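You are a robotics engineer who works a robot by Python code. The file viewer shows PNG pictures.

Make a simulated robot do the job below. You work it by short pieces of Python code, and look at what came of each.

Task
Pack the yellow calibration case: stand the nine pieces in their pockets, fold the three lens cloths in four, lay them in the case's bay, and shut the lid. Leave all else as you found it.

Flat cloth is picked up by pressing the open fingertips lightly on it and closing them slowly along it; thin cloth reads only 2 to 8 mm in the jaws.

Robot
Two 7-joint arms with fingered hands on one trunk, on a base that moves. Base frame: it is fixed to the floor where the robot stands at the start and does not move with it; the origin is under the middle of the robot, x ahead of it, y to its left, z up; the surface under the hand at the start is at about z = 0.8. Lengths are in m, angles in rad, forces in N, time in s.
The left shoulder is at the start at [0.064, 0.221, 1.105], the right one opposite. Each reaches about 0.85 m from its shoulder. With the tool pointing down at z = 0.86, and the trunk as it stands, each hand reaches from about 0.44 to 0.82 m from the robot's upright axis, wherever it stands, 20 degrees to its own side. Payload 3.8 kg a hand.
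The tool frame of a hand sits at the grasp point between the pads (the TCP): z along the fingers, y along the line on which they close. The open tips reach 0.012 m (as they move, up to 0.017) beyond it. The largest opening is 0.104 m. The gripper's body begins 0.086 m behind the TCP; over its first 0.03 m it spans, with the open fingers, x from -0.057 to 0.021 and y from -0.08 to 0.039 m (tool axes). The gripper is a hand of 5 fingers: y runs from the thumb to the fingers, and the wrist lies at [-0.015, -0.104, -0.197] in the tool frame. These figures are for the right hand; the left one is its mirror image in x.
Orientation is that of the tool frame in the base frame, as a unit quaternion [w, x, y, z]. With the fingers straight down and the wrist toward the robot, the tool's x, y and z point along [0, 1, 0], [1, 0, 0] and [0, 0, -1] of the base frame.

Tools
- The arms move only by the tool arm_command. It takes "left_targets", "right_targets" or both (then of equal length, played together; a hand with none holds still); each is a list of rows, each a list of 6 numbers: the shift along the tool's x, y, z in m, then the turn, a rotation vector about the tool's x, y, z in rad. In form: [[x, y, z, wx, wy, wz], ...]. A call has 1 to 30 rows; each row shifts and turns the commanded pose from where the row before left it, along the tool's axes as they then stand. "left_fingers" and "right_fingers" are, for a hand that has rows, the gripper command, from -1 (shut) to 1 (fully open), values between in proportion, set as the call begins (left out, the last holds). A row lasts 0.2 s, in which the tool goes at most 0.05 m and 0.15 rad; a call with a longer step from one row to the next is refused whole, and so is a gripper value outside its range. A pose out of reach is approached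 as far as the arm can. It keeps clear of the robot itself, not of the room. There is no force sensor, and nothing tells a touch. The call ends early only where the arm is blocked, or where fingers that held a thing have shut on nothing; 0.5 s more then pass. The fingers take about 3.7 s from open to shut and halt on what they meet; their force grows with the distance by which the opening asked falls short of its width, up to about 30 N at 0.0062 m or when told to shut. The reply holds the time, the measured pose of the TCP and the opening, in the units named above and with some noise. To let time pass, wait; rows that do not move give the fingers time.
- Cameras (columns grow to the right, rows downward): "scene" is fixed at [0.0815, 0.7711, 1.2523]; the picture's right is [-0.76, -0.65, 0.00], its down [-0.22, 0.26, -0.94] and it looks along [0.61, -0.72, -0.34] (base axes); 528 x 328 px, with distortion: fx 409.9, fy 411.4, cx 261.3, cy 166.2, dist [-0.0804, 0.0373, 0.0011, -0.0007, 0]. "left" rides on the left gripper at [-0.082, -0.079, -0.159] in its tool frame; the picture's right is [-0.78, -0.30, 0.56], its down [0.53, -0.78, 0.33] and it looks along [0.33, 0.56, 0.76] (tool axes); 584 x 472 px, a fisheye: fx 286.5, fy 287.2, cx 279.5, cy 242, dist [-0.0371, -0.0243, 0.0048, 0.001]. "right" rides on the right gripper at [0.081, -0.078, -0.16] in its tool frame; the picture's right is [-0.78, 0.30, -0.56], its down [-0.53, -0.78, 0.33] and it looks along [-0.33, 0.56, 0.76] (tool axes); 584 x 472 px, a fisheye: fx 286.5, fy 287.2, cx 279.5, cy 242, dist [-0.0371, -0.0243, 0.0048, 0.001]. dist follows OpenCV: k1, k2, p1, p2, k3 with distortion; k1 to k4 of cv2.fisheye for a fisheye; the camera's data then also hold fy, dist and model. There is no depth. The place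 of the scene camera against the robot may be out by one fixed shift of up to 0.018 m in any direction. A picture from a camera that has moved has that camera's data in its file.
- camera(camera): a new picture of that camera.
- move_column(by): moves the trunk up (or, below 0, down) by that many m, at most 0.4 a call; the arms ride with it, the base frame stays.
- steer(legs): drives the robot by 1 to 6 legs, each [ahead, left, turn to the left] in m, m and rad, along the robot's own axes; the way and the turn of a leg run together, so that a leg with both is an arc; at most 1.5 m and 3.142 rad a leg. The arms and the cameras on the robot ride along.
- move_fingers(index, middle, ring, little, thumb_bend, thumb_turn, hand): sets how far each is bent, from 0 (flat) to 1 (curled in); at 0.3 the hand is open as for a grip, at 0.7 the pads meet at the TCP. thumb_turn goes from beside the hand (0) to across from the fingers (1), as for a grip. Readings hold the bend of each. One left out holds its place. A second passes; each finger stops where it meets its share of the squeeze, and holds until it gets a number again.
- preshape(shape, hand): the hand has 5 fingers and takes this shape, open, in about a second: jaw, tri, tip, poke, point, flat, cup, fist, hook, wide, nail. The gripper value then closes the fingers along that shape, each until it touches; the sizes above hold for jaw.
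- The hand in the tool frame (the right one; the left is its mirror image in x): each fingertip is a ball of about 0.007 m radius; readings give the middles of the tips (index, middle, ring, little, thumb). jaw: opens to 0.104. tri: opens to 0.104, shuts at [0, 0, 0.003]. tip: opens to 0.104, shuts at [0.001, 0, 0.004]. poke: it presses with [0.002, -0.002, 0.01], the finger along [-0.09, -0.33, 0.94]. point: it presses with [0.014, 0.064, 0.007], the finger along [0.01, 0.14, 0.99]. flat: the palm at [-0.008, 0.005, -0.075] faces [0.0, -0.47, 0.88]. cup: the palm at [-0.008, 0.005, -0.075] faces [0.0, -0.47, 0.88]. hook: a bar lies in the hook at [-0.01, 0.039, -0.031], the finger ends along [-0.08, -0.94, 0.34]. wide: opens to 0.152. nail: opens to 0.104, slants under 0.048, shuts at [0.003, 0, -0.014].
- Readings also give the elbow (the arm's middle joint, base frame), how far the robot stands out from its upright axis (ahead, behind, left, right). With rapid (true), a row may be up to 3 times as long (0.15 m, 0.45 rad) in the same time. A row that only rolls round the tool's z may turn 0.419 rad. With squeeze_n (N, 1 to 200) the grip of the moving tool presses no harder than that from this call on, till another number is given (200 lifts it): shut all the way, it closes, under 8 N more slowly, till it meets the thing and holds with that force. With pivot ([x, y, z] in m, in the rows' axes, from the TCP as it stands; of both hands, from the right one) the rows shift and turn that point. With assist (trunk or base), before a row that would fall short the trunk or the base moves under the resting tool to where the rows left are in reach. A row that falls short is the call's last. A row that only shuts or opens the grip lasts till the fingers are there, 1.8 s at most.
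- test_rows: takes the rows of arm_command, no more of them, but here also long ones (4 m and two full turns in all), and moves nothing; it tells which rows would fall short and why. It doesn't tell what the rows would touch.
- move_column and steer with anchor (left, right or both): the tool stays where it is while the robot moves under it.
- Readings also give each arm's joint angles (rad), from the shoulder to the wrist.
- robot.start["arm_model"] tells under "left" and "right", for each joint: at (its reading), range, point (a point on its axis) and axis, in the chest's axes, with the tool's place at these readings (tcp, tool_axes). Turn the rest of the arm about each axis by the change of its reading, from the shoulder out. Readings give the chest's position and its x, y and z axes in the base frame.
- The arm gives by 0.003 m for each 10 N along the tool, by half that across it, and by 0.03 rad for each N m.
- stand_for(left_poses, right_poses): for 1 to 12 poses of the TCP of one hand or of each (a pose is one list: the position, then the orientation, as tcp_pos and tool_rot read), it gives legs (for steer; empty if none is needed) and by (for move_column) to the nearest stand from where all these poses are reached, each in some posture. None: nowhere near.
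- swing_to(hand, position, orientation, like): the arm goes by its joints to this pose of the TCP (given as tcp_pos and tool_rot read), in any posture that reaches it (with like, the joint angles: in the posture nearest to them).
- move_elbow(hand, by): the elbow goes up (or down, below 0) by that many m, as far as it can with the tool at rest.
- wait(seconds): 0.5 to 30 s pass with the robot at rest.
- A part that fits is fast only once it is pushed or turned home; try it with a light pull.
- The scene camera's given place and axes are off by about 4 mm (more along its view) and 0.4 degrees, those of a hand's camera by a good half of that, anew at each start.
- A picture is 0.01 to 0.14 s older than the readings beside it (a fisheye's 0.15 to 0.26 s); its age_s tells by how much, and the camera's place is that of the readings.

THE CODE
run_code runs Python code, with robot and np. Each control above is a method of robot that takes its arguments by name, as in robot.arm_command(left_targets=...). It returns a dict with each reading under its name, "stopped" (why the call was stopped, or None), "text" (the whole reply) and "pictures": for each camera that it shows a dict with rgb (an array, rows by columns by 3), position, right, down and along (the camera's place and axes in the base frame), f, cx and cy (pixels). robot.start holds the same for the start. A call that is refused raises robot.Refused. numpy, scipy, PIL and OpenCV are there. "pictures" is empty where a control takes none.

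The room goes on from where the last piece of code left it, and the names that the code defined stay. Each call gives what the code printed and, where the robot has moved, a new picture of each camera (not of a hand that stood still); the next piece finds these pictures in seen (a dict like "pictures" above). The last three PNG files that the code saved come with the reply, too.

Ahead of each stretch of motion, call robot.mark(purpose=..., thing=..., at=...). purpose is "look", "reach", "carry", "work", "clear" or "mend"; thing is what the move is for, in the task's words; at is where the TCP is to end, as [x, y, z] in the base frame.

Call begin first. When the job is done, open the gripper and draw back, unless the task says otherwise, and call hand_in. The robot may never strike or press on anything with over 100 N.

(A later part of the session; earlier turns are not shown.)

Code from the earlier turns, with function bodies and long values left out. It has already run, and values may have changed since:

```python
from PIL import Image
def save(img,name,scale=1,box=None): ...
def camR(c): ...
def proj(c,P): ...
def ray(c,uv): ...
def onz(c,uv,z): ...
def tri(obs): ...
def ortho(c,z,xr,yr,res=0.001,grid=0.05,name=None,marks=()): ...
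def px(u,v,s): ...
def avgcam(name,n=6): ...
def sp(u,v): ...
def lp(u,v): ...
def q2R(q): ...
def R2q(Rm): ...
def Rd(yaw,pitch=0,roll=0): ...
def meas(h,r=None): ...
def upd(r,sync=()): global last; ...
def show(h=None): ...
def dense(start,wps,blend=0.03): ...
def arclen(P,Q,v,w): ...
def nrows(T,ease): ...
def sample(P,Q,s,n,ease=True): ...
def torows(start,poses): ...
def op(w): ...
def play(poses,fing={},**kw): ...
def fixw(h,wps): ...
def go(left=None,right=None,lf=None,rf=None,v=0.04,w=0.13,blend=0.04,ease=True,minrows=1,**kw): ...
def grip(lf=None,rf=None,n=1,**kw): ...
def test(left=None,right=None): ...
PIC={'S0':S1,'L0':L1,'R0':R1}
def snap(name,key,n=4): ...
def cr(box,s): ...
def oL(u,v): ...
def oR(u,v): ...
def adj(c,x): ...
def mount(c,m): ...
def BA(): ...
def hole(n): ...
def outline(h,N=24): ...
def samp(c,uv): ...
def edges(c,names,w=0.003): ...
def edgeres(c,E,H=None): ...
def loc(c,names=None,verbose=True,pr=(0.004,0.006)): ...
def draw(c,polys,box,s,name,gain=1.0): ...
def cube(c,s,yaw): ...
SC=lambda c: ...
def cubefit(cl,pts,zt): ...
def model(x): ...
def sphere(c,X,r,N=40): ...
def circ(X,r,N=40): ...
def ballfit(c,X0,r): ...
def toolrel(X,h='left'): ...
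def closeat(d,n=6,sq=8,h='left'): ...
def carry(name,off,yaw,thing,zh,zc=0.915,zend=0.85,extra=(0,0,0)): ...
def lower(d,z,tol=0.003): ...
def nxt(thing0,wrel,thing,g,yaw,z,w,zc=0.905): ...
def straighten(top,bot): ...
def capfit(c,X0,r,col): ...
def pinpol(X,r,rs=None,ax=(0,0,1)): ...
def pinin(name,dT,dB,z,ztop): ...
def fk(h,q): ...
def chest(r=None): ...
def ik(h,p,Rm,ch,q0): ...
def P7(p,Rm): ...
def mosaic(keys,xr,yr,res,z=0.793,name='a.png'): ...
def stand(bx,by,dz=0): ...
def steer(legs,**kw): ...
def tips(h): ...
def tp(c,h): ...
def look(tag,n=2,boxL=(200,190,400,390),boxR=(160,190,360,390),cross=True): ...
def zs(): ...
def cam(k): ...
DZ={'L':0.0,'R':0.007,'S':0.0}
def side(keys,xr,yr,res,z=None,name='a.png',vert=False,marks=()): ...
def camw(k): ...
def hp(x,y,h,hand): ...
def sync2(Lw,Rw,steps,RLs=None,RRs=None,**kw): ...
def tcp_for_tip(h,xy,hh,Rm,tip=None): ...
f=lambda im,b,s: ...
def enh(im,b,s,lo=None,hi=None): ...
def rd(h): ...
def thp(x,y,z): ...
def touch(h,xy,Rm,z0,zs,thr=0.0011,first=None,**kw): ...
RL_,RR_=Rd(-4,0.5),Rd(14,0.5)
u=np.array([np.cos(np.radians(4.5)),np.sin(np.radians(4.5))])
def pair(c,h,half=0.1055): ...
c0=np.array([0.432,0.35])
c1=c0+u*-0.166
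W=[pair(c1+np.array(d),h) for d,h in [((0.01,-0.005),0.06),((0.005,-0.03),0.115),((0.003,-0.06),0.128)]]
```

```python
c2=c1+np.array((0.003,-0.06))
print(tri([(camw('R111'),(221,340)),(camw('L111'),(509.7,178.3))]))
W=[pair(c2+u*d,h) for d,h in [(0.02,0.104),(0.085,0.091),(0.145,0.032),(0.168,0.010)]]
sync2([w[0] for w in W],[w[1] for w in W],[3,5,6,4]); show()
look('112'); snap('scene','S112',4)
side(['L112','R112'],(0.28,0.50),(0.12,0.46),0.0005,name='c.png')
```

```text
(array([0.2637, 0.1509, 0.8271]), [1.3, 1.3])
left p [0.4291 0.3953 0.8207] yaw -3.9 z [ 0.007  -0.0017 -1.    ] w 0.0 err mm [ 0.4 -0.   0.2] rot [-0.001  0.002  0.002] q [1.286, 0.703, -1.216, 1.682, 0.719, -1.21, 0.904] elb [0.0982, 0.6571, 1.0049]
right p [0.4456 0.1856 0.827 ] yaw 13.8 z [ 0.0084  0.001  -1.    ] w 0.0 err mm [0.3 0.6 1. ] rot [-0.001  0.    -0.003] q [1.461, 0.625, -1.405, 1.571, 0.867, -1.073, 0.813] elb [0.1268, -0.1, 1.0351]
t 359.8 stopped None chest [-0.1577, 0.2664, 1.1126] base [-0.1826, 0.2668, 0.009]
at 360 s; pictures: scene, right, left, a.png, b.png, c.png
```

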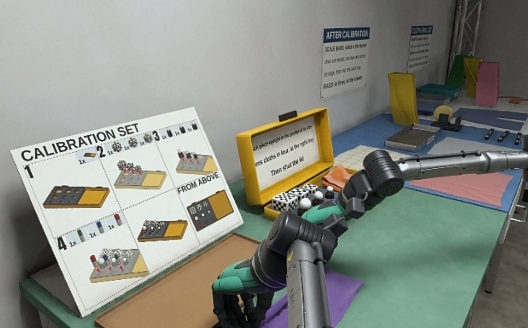

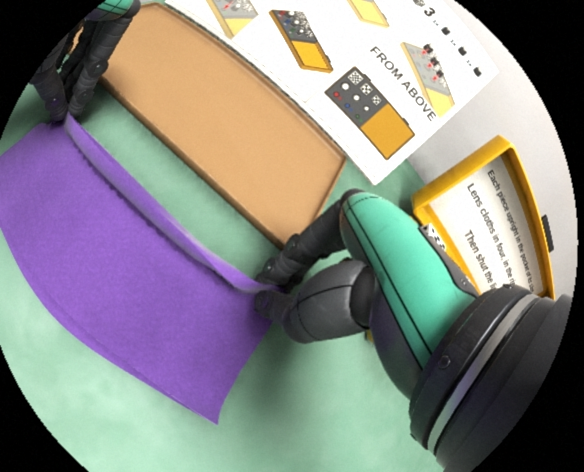

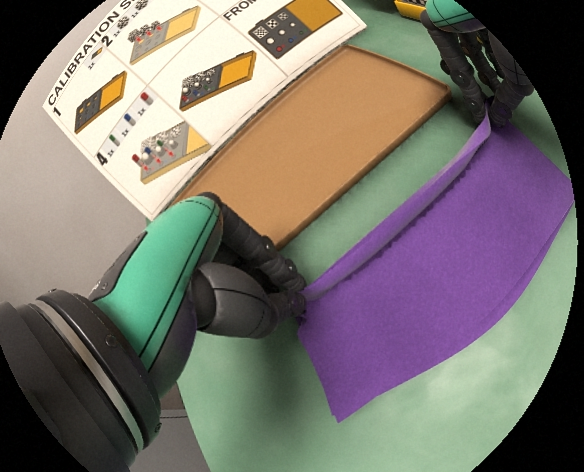

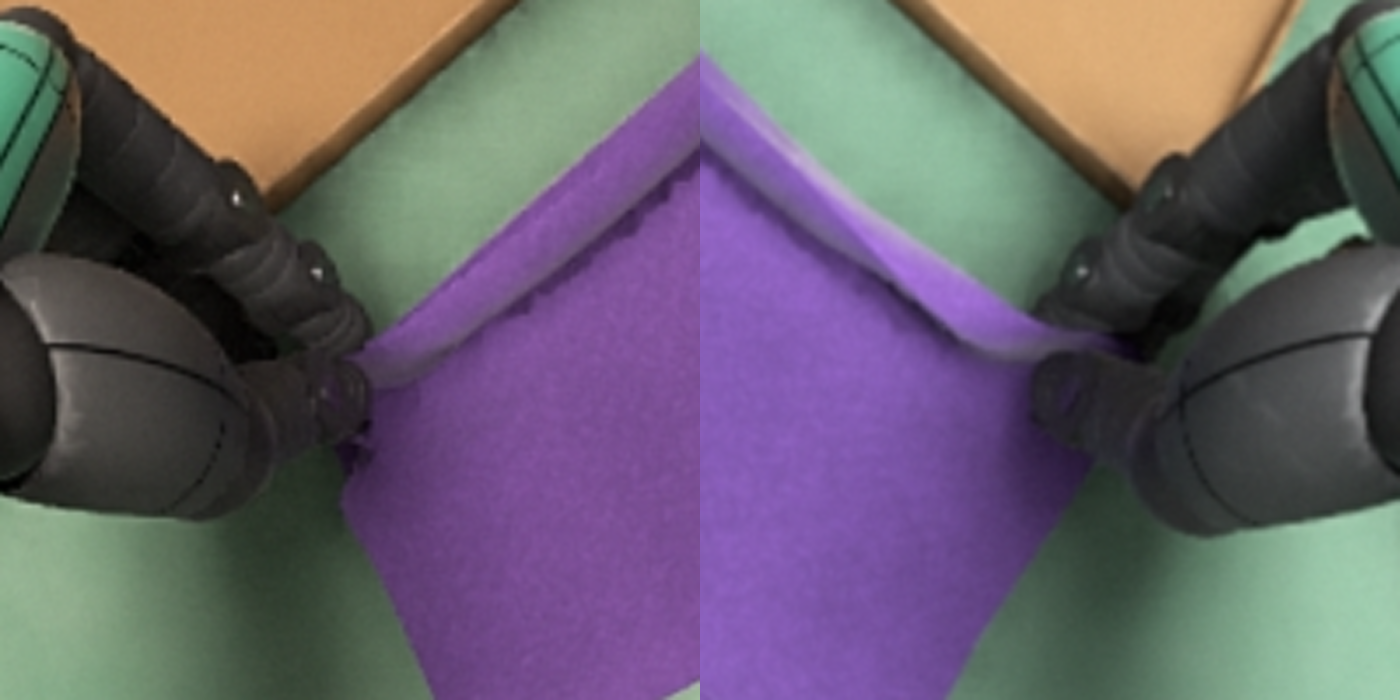

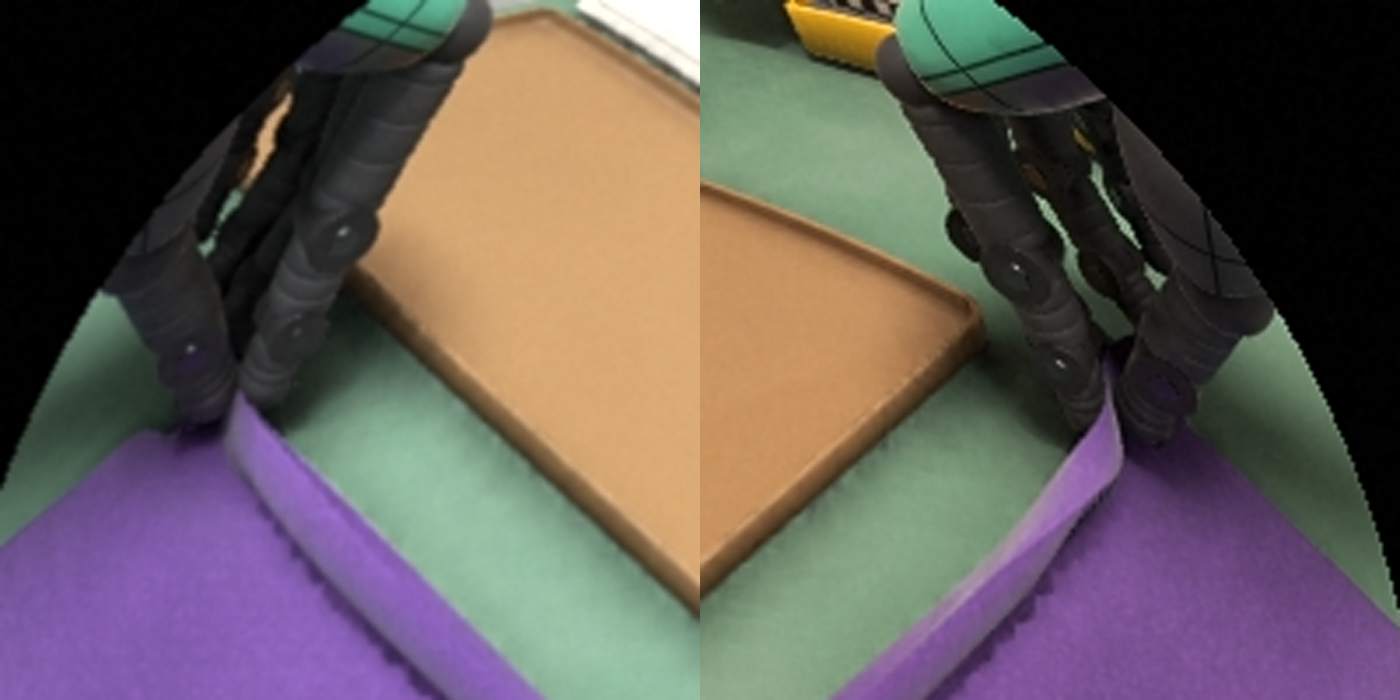

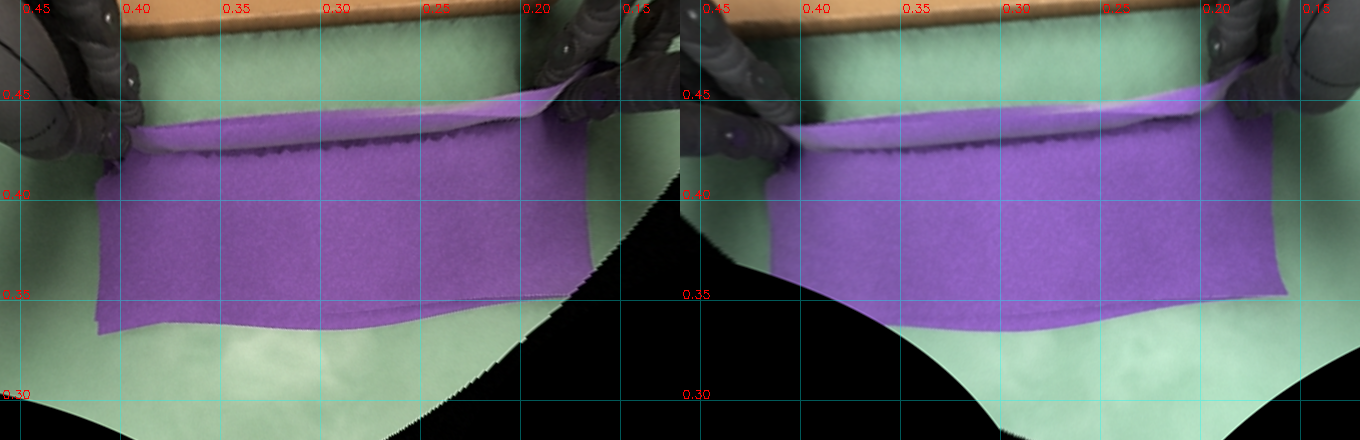

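```python
robot.mark(purpose='clear',thing='purple lens cloth',at=[0.46,0.29,0.85])
W=[pair(c2+u*d,h) for d,h in [(0.176,0.009),(0.189,0.013),(0.196,0.028)]]
sync2([w[0] for w in W],[w[1] for w in W],[3,3,2],lf=op(0.022),rf=op(0.022))
robot.mark(purpose='reach',thing='purple lens cloth',at=[0.405,0.287,0.816])
go(left=[(hp(0.45,0.40,0.055,'left'),RL_),(hp(0.37,0.50,0.09,'left'),Rd(-15))],right=[(hp(0.468,0.187,0.055,'right'),RR_),(hp(0.435,0.23,0.07,'right'),Rd(55,0.5)),(hp(0.403,0.285,0.05,'right'),Rd(93,0.4))],v=0.03,blend=0.02,lf=op(0.042),rf=op(0.042))
show()
snap('left','L113',3); snap('right','R113',3); snap('scene','S113',3)
side(['L113','R113'],(0.28,0.52),(0.12,0.46),0.0005,name='a.png',marks=list(tips('right')))
Image.fromarray(np.hstack([enh(PIC['L113']['rgb'],(330,70,530,290),3.5),enh(PIC['R113']['rgb'],(130,160,438,468),2.5)])).save('b.png')
```

```text
left p [0.3699 0.5    0.9004] yaw -15.0 z [ 0.0032  0.0024 -1.    ] w 0.0398 err mm [-0.1  0.  -0.1] rot [ 0.002 -0.003  0.001] q [1.297, 1.14, -1.052, 1.962, 1.107, -1.157, 0.538] elb [0.016, 0.743, 1.052]
right p [0.4032 0.2857 0.8683] yaw 93.2 z [-0.0001  0.002  -1.    ] w 0.0421 err mm [0.2 0.7 0.3] rot [-0.005 -0.     0.004] q [1.51, 0.316, -1.246, 1.105, 1.758, -1.271, -0.941] elb [0.1633, -0.017, 1.041]
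t 365.0 stopped None chest [-0.1574, 0.2664, 1.1111] base [-0.1827, 0.2668, 0.009]
at 365 s; pictures: scene, right, left, a.png, b.png
```

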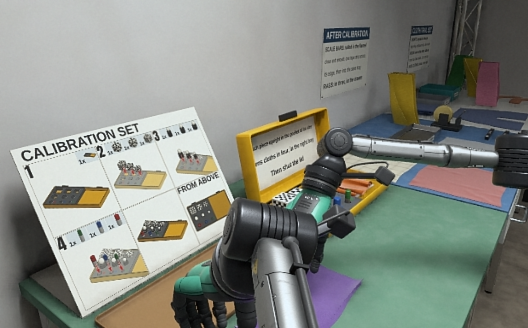

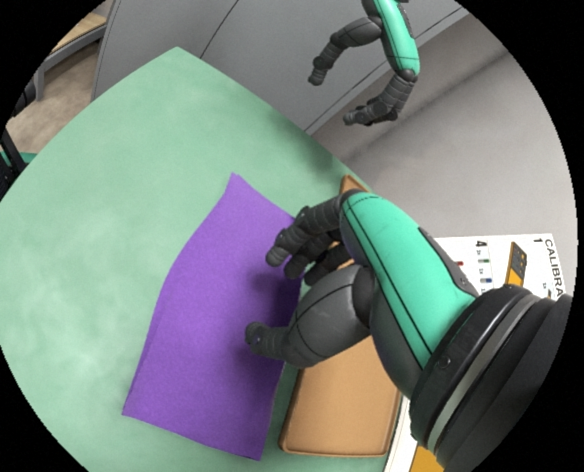

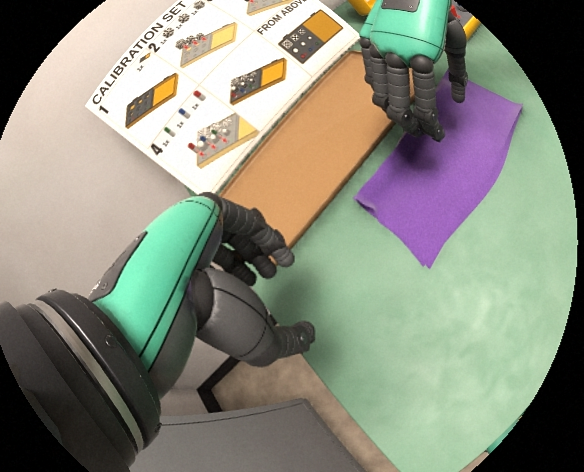

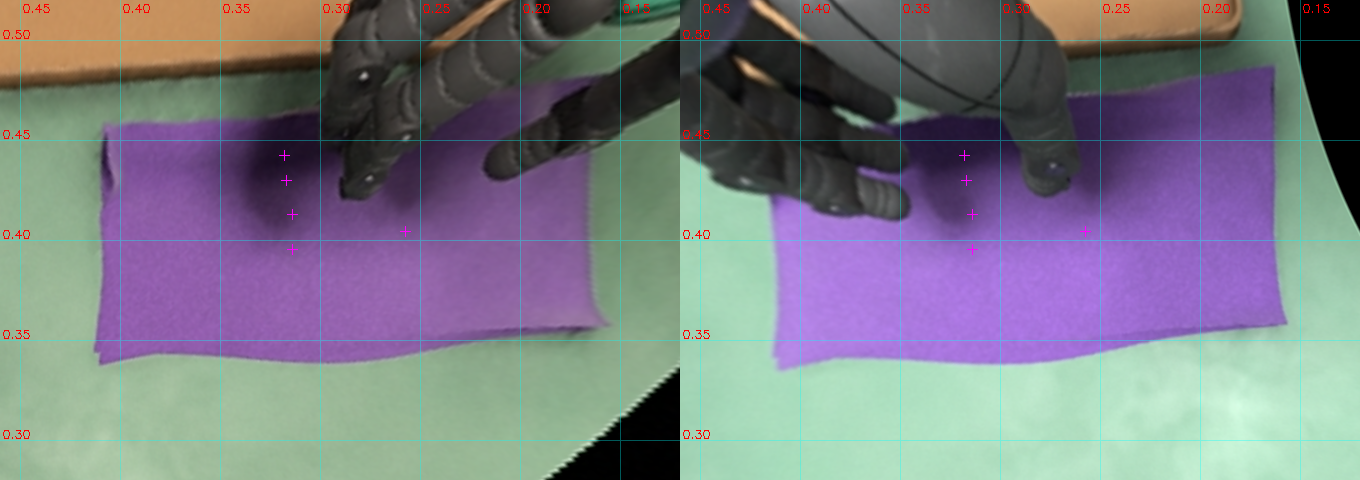

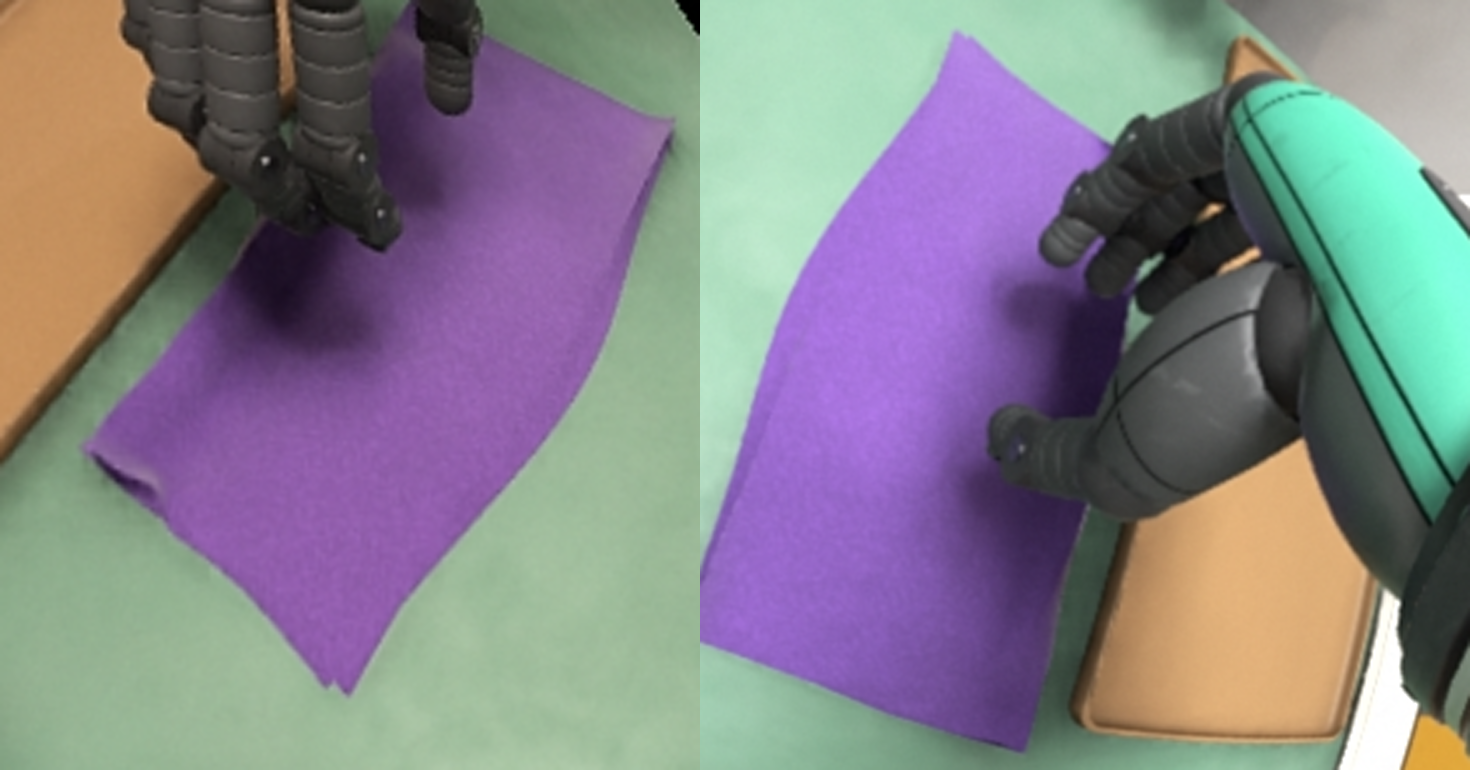

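```python
Rm=Rd(93,0.4); pc=(0.401,0.287)
print(touch('right',pc,Rm,0.823,(0.8172,0.8158,0.8146,0.8134,0.8122),thr=0.0012))
robot.mark(purpose='work',thing='purple lens cloth',at=[0.401,0.287,0.975])
grip(rf=-1,n=2); rd('right')
snap('left','L114',2); snap('right','R114',2)
Image.fromarray(np.hstack([enh(PIC['L114']['rgb'],(330,60,550,280),700/220),enh(PIC['R114']['rgb'],(130,150,430,450),700/300)])).save('a.png')
sync2(None,[[*pc,0.83],[*pc,0.86]],[1,3]); rd('right')
snap('left','L115',2); snap('right','R115',2)
Image.fromarray(np.hstack([enh(PIC['L115']['rgb'],(330,40,550,260),700/220),enh(PIC['R115']['rgb'],(130,150,430,450),700/300)])).save('b.png')
```

```text
cmd 0.8230 z 0.8234 dz 0.4 rot [5. 2. 0.] w 0.0421 tipy [ 0.0287  0.0279  0.0296 -0.0282] tipz [0.0033 0.0042 0.0003 0.0026]
cmd 0.8172 z 0.8182 dz 1.0 rot [ 3. -0.  0.] w 0.0421 tipy [ 0.0287  0.0279  0.0296 -0.0282] tipz [0.0033 0.0042 0.0003 0.0026]
cmd 0.8158 z 0.8180 dz 2.2 rot [ 1. -0.  0.] w 0.0425 tipy [ 0.0287  0.0279  0.0296 -0.0282] tipz [0.0033 0.0042 0.0003 0.0026]
True
cmd 0.8158 z 0.8185 dz 2.7 rot [ 3. -2.  0.] w 0.0 tipy [ 0.0031  0.0034 -0.0002 -0.0107] tipz [ 0.0037  0.0034 -0.0004  0.0028]
cmd 0.8600 z 0.8601 dz 0.1 rot [5. 2. 0.] w 0.0 tipy [ 0.0031  0.0034 -0.0002 -0.0107] tipz [ 0.0037  0.0034 -0.0004  0.0028]
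at 372 s; pictures: scene, right, a.png, b.png
```

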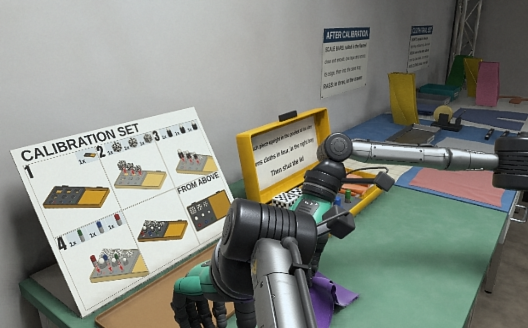

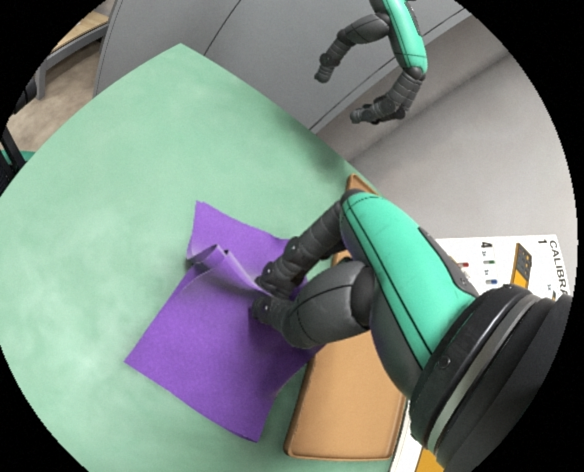

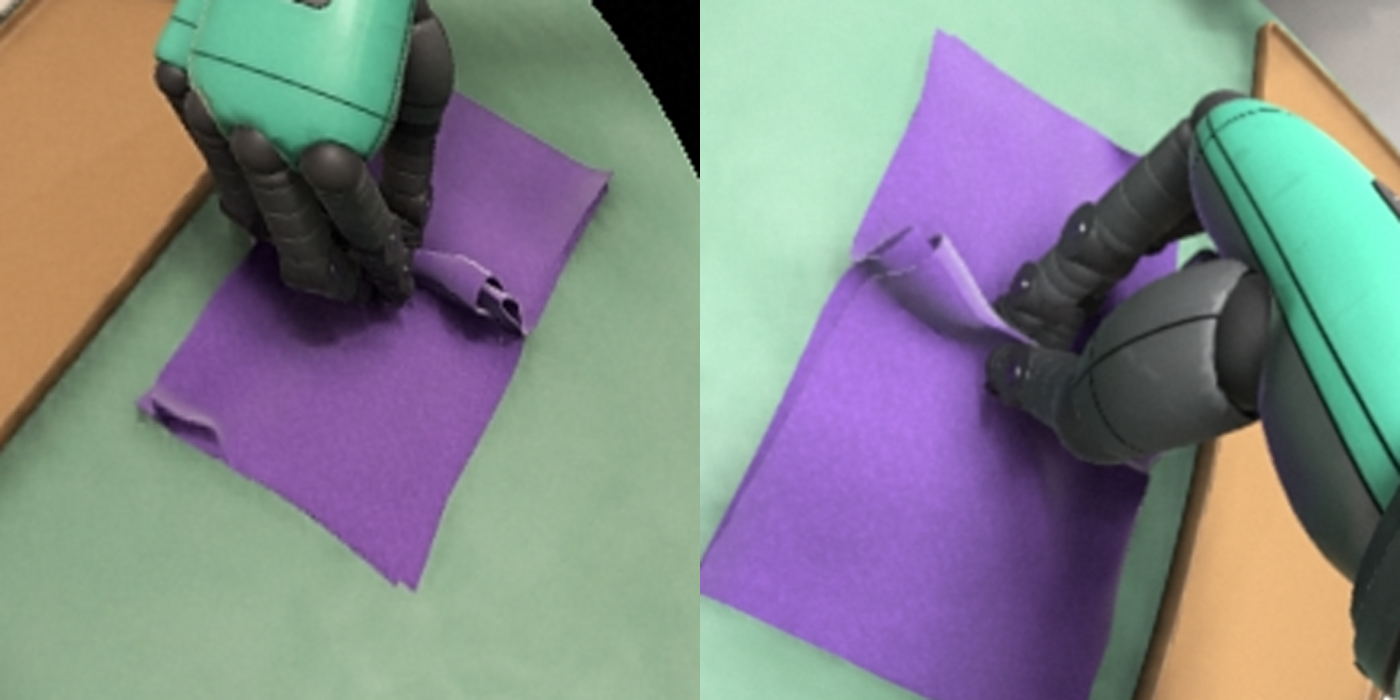

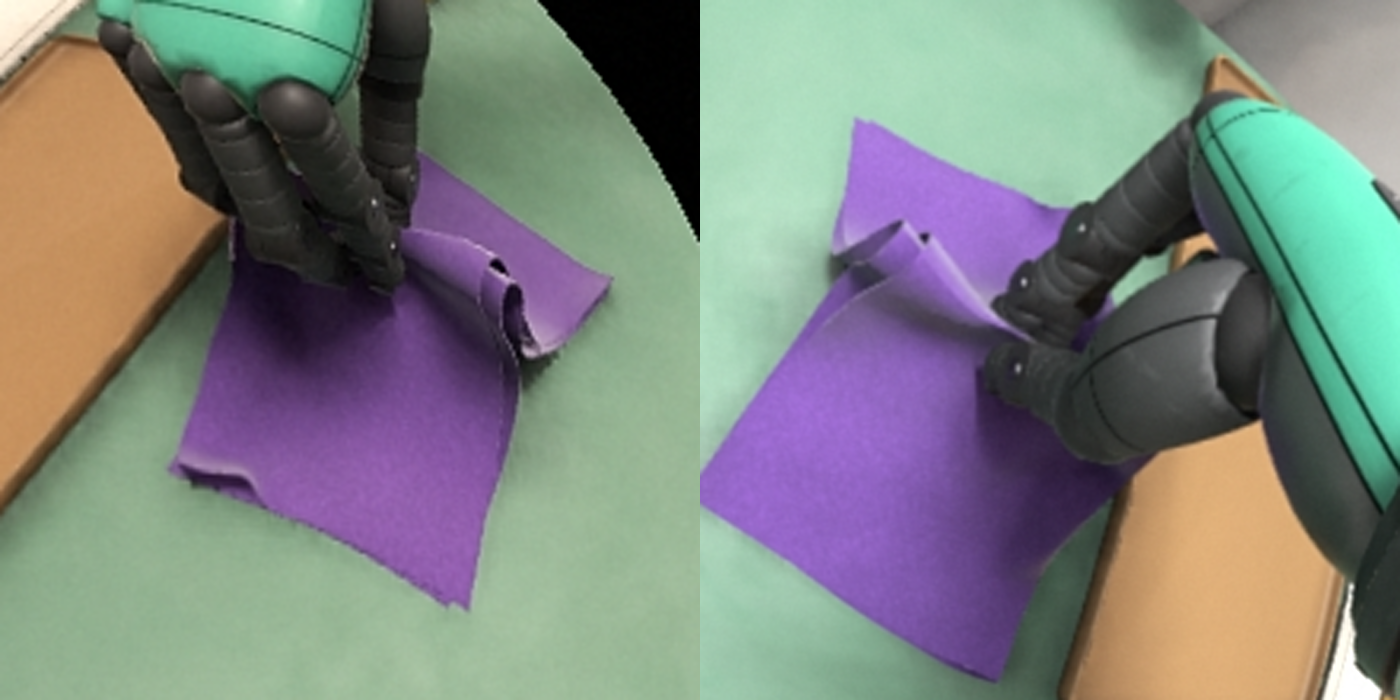

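```python
go(right=[([*pc,0.955],Rm),([0.375,0.255,0.977],Rd(75)),([0.295,0.15,0.977],Rd(25))],left=[([0.27,0.47,0.925],Rd(-20))],v=0.022,w=0.12,blend=0.02); rd('right')
snap('left','L116',2); snap('right','R116',2)
Image.fromarray(np.hstack([enh(PIC['L116']['rgb'],(400,0,584,184),700/184),enh(PIC['R116']['rgb'],(150,220,350,420),3.5)])).save('a.png')
robot.mark(purpose='carry',thing='purple lens cloth',at=[0.64,-0.203,0.865])
steer([[0.14,-0.348,-0.009]]); show()
snap('left','L117',3); snap('right','R117',3); snap('scene','S117',3)
Image.fromarray(np.hstack([enh(PIC['L117']['rgb'],(300,0,540,180),4),enh(PIC['S117']['rgb'],(300,110,460,230),6)])).save('b.png')
```

```text
cmd 0.9770 z 0.9780 dz 1.0 rot [ 3. -2. -1.] w 0.0 tipy [ 0.0031  0.0038 -0.0002 -0.0111] tipz [ 0.0037  0.0051 -0.0004  0.0032]
None [-0.0436, -0.0794, -0.003]
left p [0.4094 0.1238 0.9242] yaw -20.4 z [ 0.0039 -0.0021 -1.    ] w 0.0398 err mm [0. 0. 0.] rot [0. 0. 0.] q [1.299, 1.356, -1.028, 2.342, 1.18, -1.171, 0.658] elb [0.1049, 0.4231, 1.0791]
right p [ 0.4325 -0.1954  0.9778] yaw 24.7 z [-0.0011 -0.0017 -1.    ] w 0.0 err mm [0. 0. 0.] rot [0. 0. 0.] q [1.677, 1.031, -1.25, 2.199, 1.251, -1.316, 0.745] elb [0.1929, -0.535, 1.099]
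t 379.8 stopped None chest [-0.0196, -0.077, 1.1118] base [-0.0436, -0.0794, -0.003]
at 380 s; pictures: scene, right, left, a.png, b.png
```

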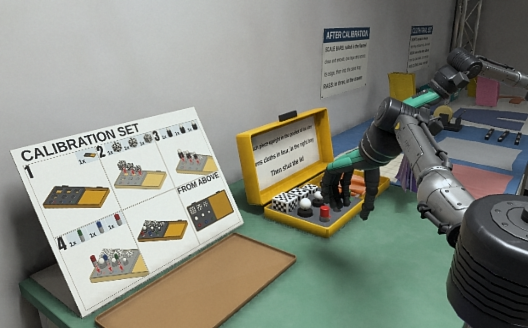

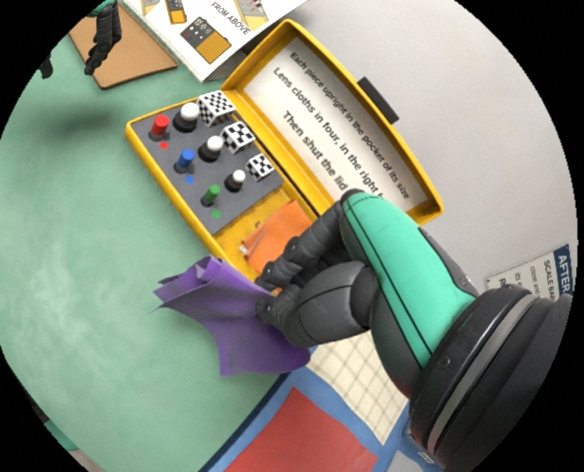

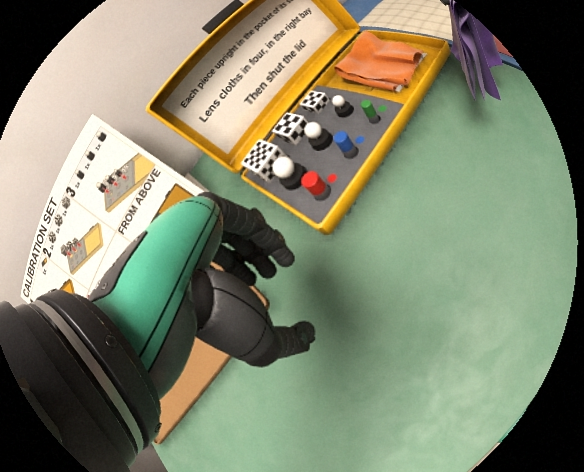

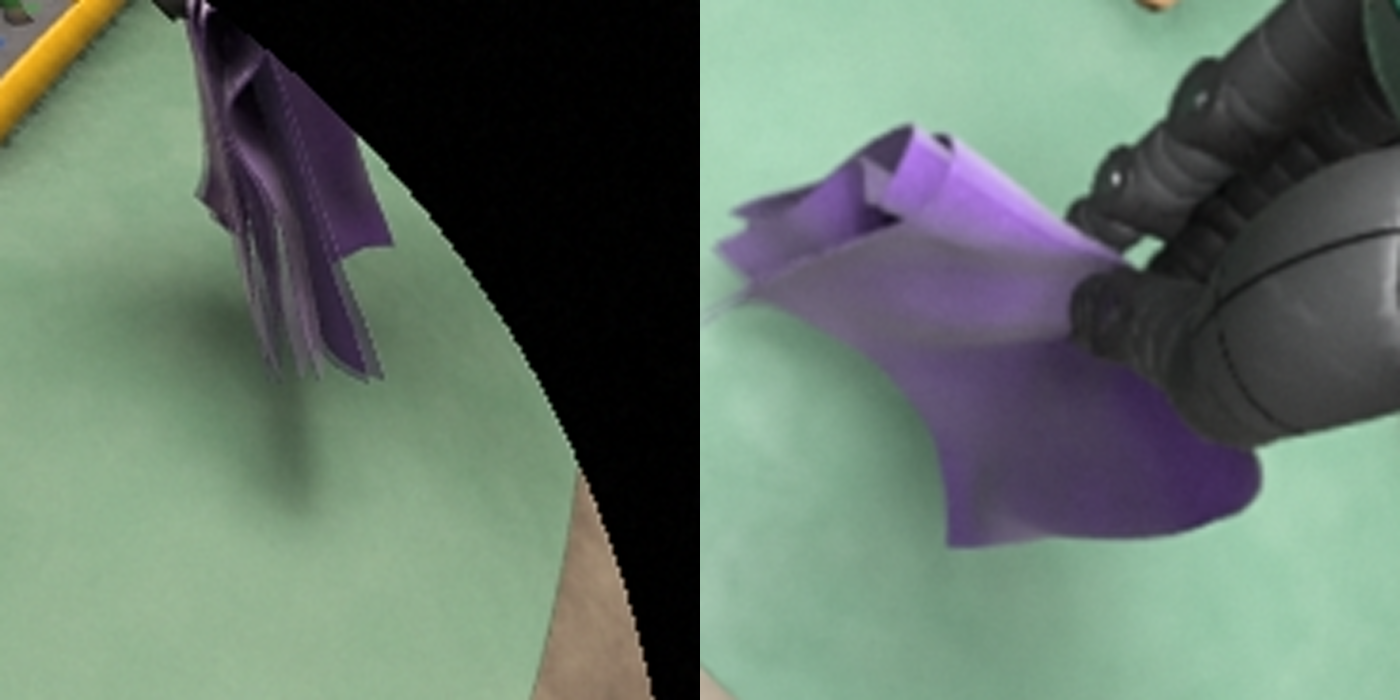

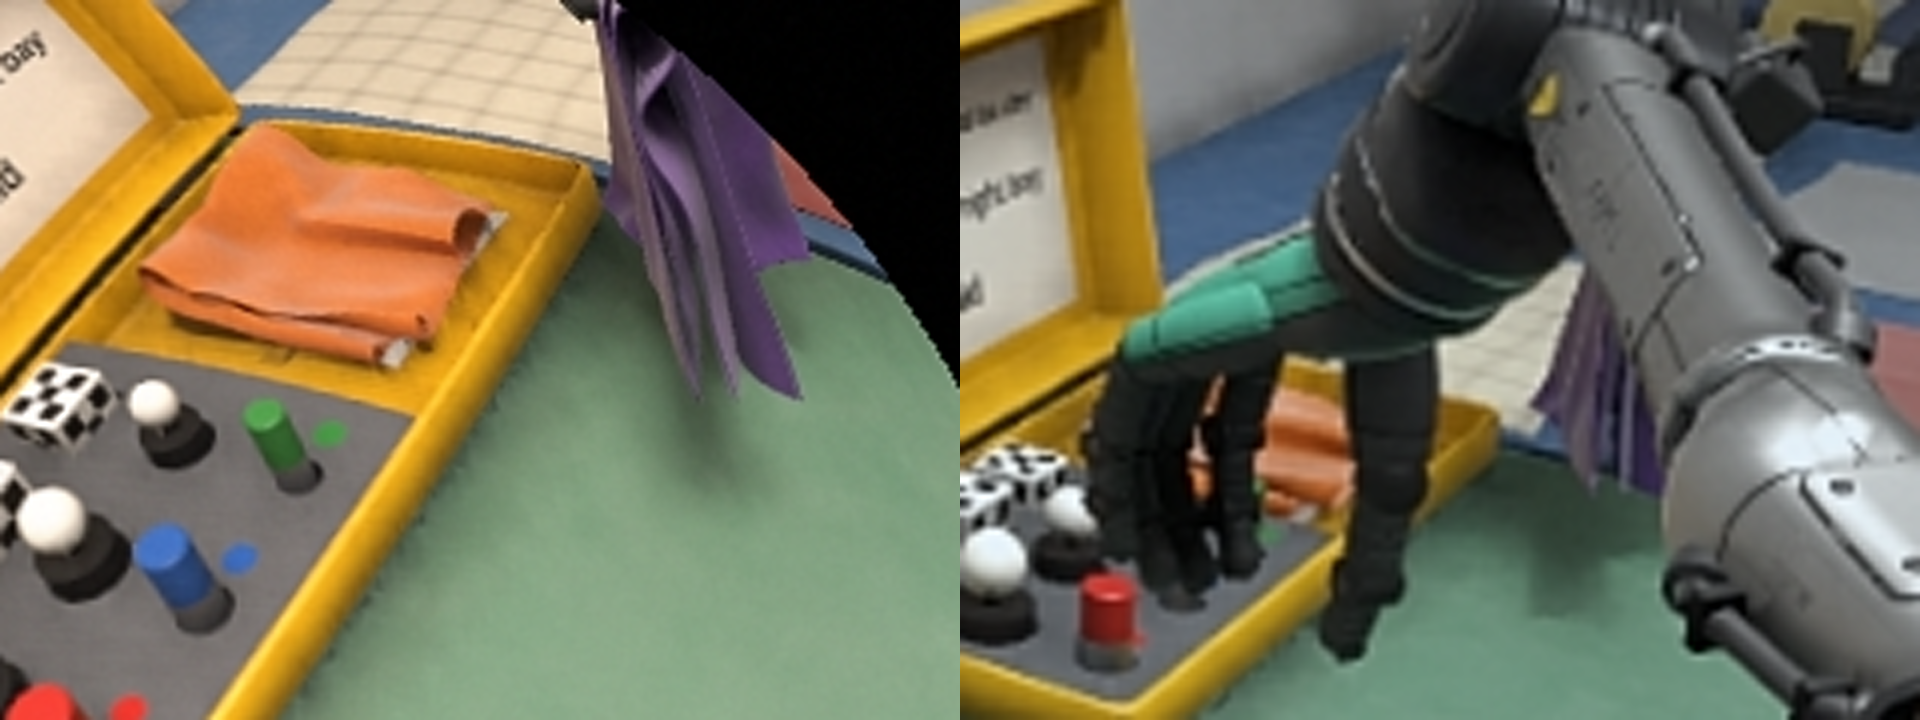

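```python
path=[([0.452,-0.208,0.965],Rd(12)),([0.482,-0.213,0.936],Rd(4)),([0.55,-0.209,0.923],Rd(4)),([0.595,-0.206,0.908],Rd(4)),([0.624,-0.204,0.884],Rd(4)),([0.636,-0.203,0.862],Rd(4))]
go(right=path,v=0.017,w=0.12,blend=0.03)
show('right')
snap('left','L118',3); snap('right','R118',3);snap('scene','S118',3)
Image.fromarray(np.hstack([enh(PIC['L118']['rgb'],(320,0,460,140),800/140),enh(PIC['R118']['rgb'],(120,200,400,472),800/272)[:800]])).save('a.png')
```

```text
right p [ 0.6364 -0.2037  0.8616] yaw 4.0 z [ 0.0028  0.0001 -1.    ] w 0.0 err mm [ 0.4 -0.7 -0.4] rot [ 0.    -0.003 -0.   ] q [1.566, 0.572, -1.407, 1.356, 0.949, -1.108, 0.799] elb [0.2759, -0.4329, 1.0579]
t 383.7 stopped None chest [-0.0193, -0.0773, 1.1116] base [-0.0436, -0.0793, -0.003]
at 384 s; pictures: scene, right, a.png
```

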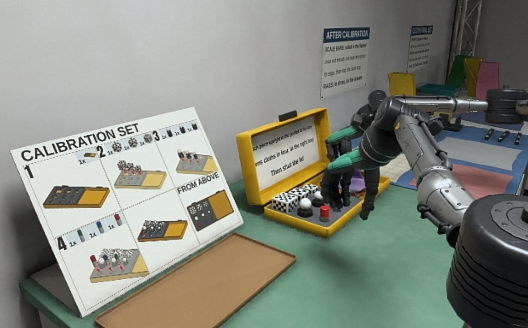

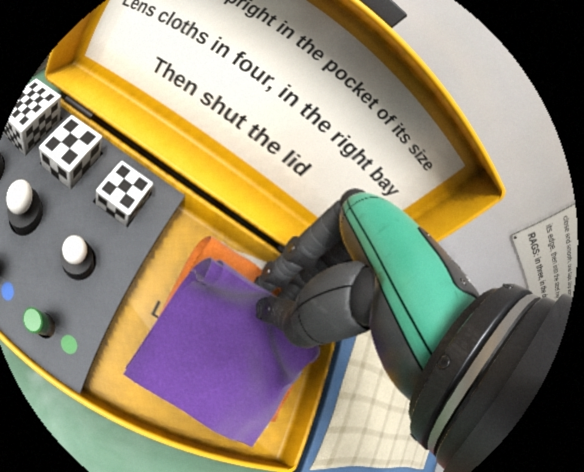

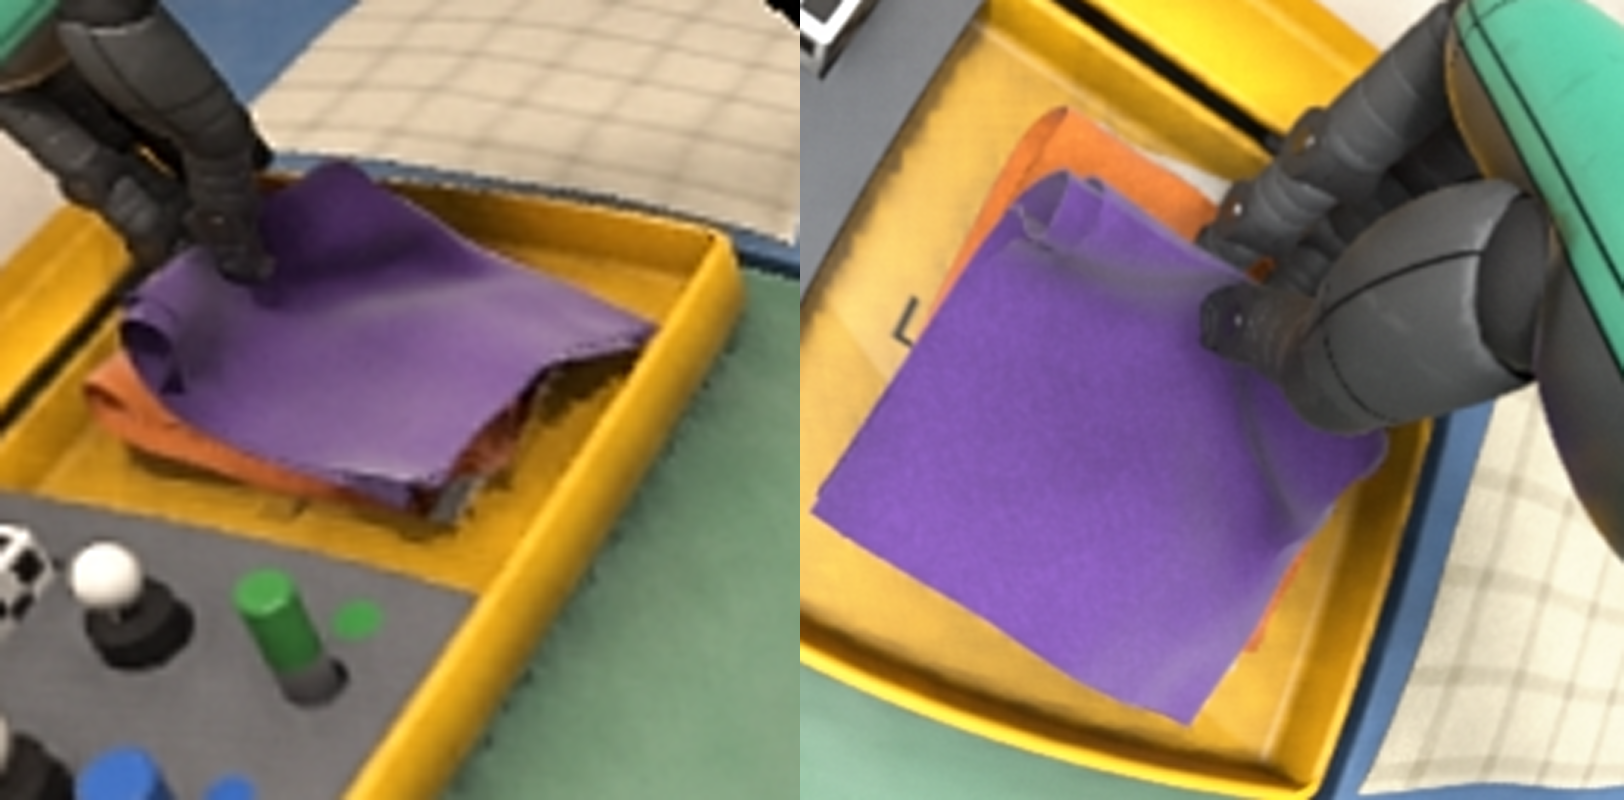

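```python
L=camw('L118'); Rr=camw('R118')
cL=cr((320,0,460,140),800/140); cR=cr((120,200,400,472),800/272)
print('near right',tri([(L,cL(655,325)),(Rr,cR(390,722))]))
print('near left',tri([(L,cL(430,488)),(Rr,cR(15,510))]))
print('far right',tri([(L,cL(335,162)),(Rr,cR(585,445))]))
print('rim inner front-right',tri([(L,cL(712,238)),(Rr,cR(508,788))]))
print('orange far left',tri([(L,cL(85,385)),(Rr,cR(262,108))]))
ims=[ortho(cam(k),0.824+DZ[k[0]],(0.49,0.72),(-0.31,-0.09),0.0003) for k in ('L118','R118')]
Image.fromarray(np.hstack(ims)).save('a.png')
```

```text
near right (array([ 0.5317, -0.2629,  0.8065]), [0.5, 1.1])
near left (array([ 0.5412, -0.1484,  0.8247]), [1.0, 2.5])
far right (array([ 0.6162, -0.25  ,  0.8595]), [0.6, 1.5])
rim inner front-right (array([ 0.5223, -0.2984,  0.8222]), [0.7, 1.6])
orange far left (array([ 0.6526, -0.1478,  0.8382]), [0.4, 0.8])
at 384 s; pictures: a.png
```

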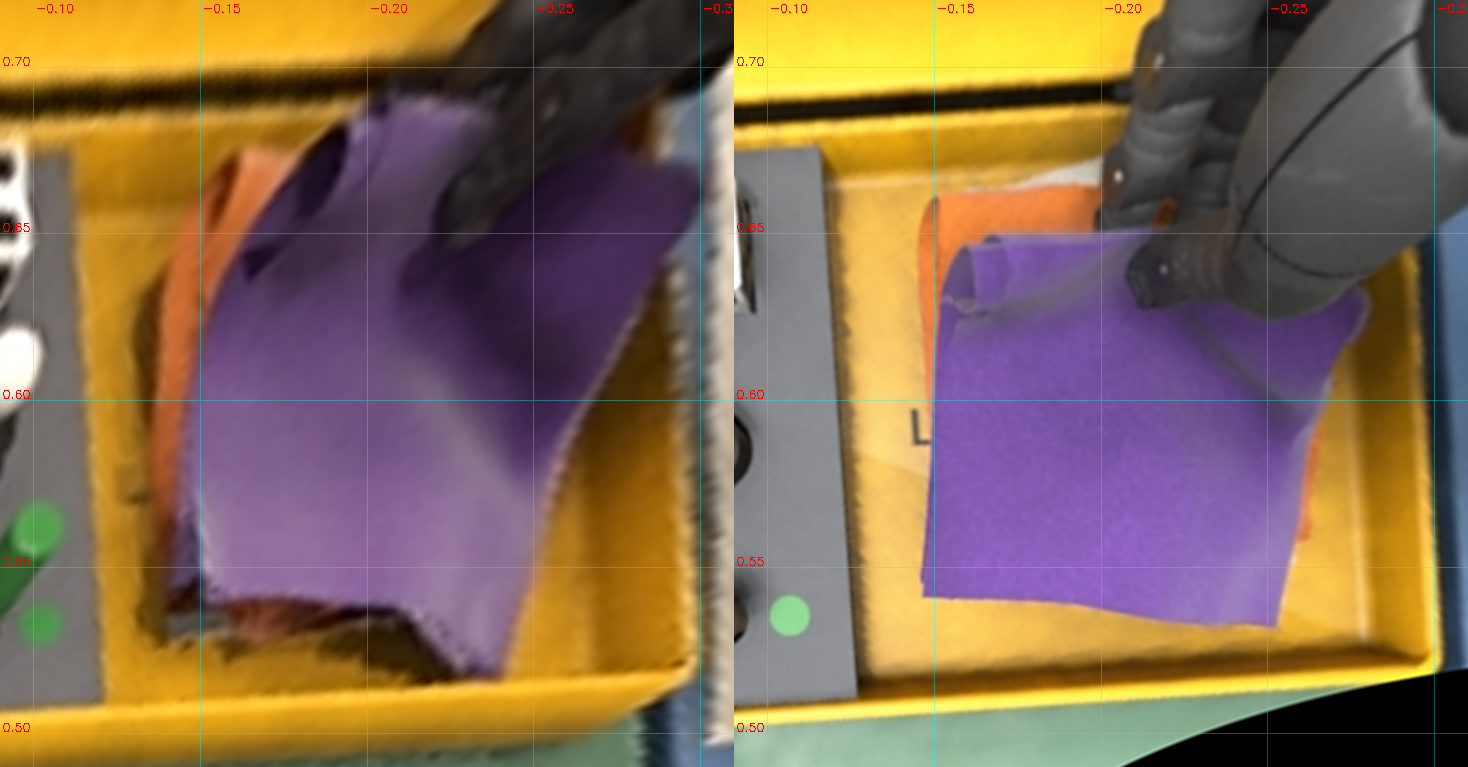

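```python
robot.mark(purpose='clear',thing='purple lens cloth',at=[0.65,-0.20,0.93])
sync2(None,[[0.644,-0.204,0.859],[0.658,-0.205,0.861],[0.664,-0.205,0.876]],[3,3,2],rf=op(0.022))
go(right=[([0.658,-0.203,0.90],Rd(4)),([0.635,-0.195,0.95],Rd(4,5))],v=0.03,blend=0.015)
show('right')
snap('left','L119',3); snap('right','R119',3);snap('scene','S119',3)
Image.fromarray(np.hstack([enh(PIC['L119']['rgb'],(320,0,460,140),800/140),enh(PIC['R119']['rgb'],(130,220,330,420),4)])).save('a.png')
```

```text
right p [ 0.6347 -0.1955  0.9497] yaw 3.9 z [ 0.0904  0.0031 -0.9959] w 0.0239 err mm [-0.3 -0.5 -0.3] rot [-0.003 -0.003 -0.002] q [1.676, 0.602, -1.36, 1.459, 0.953, -1.203, 0.831] elb [0.276, -0.441, 1.089]
t 387.0 stopped None chest [-0.0195, -0.0773, 1.1122] base [-0.0436, -0.0793, -0.003]
at 387 s; pictures: scene, right, a.png
```

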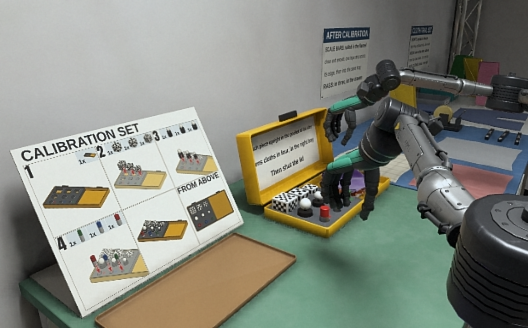

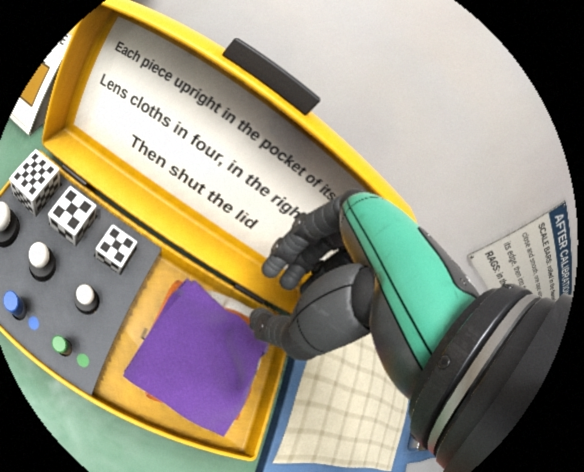

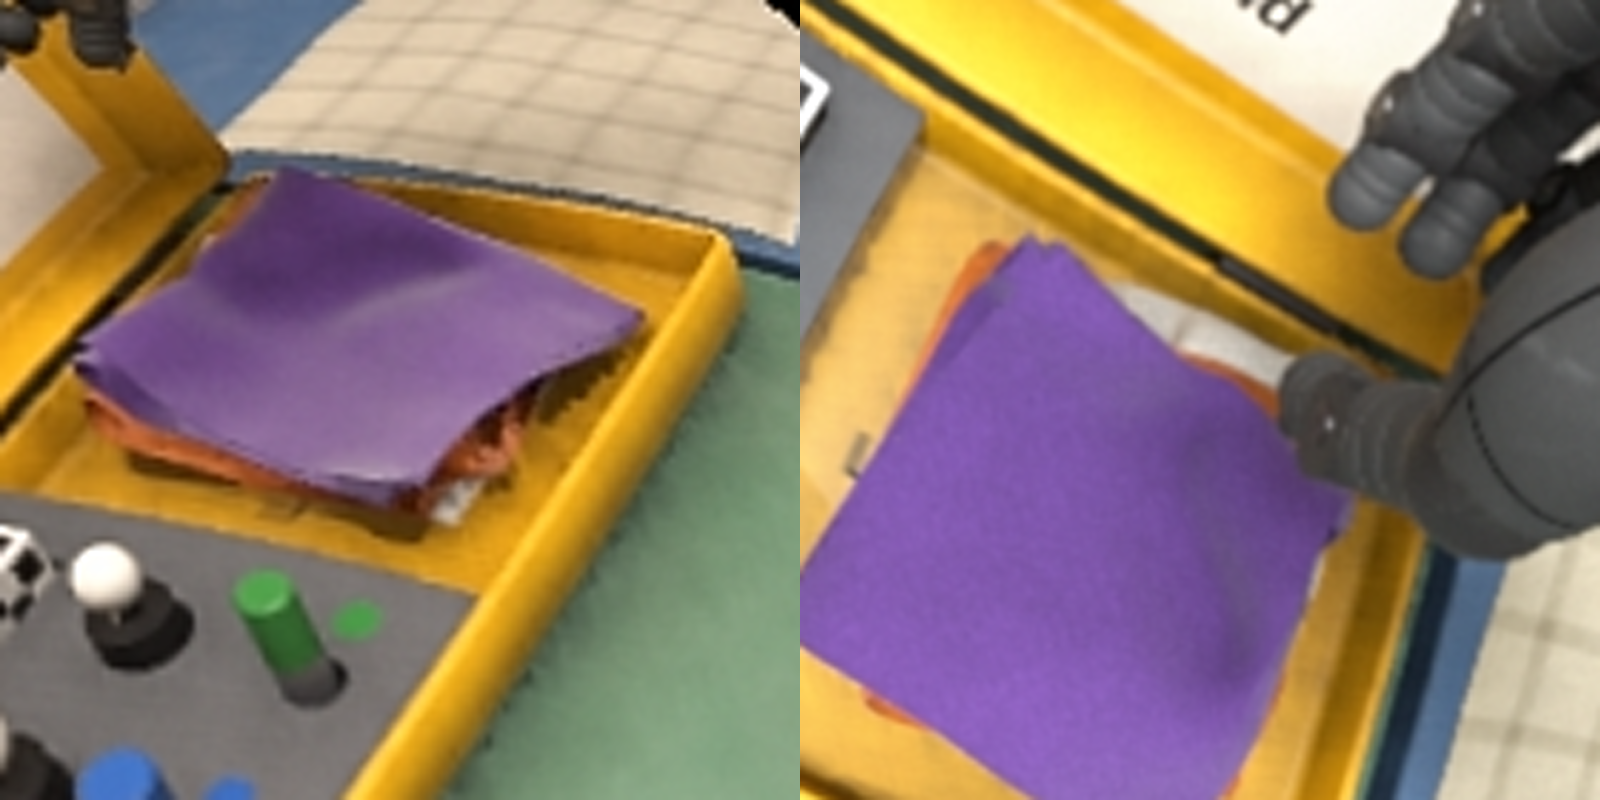

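```python
snap('scene','S119',8)
save(PIC['R119']['rgb'],'a.png',3,(0,0,480,472))
save(PIC['L119']['rgb'],'b.png',4.5,(130,0,470,250))
save(PIC['S119']['rgb'],'c.png',8,(225,95,405,250))
```

```text
at 387 s; pictures: a.png, b.png, c.png
```

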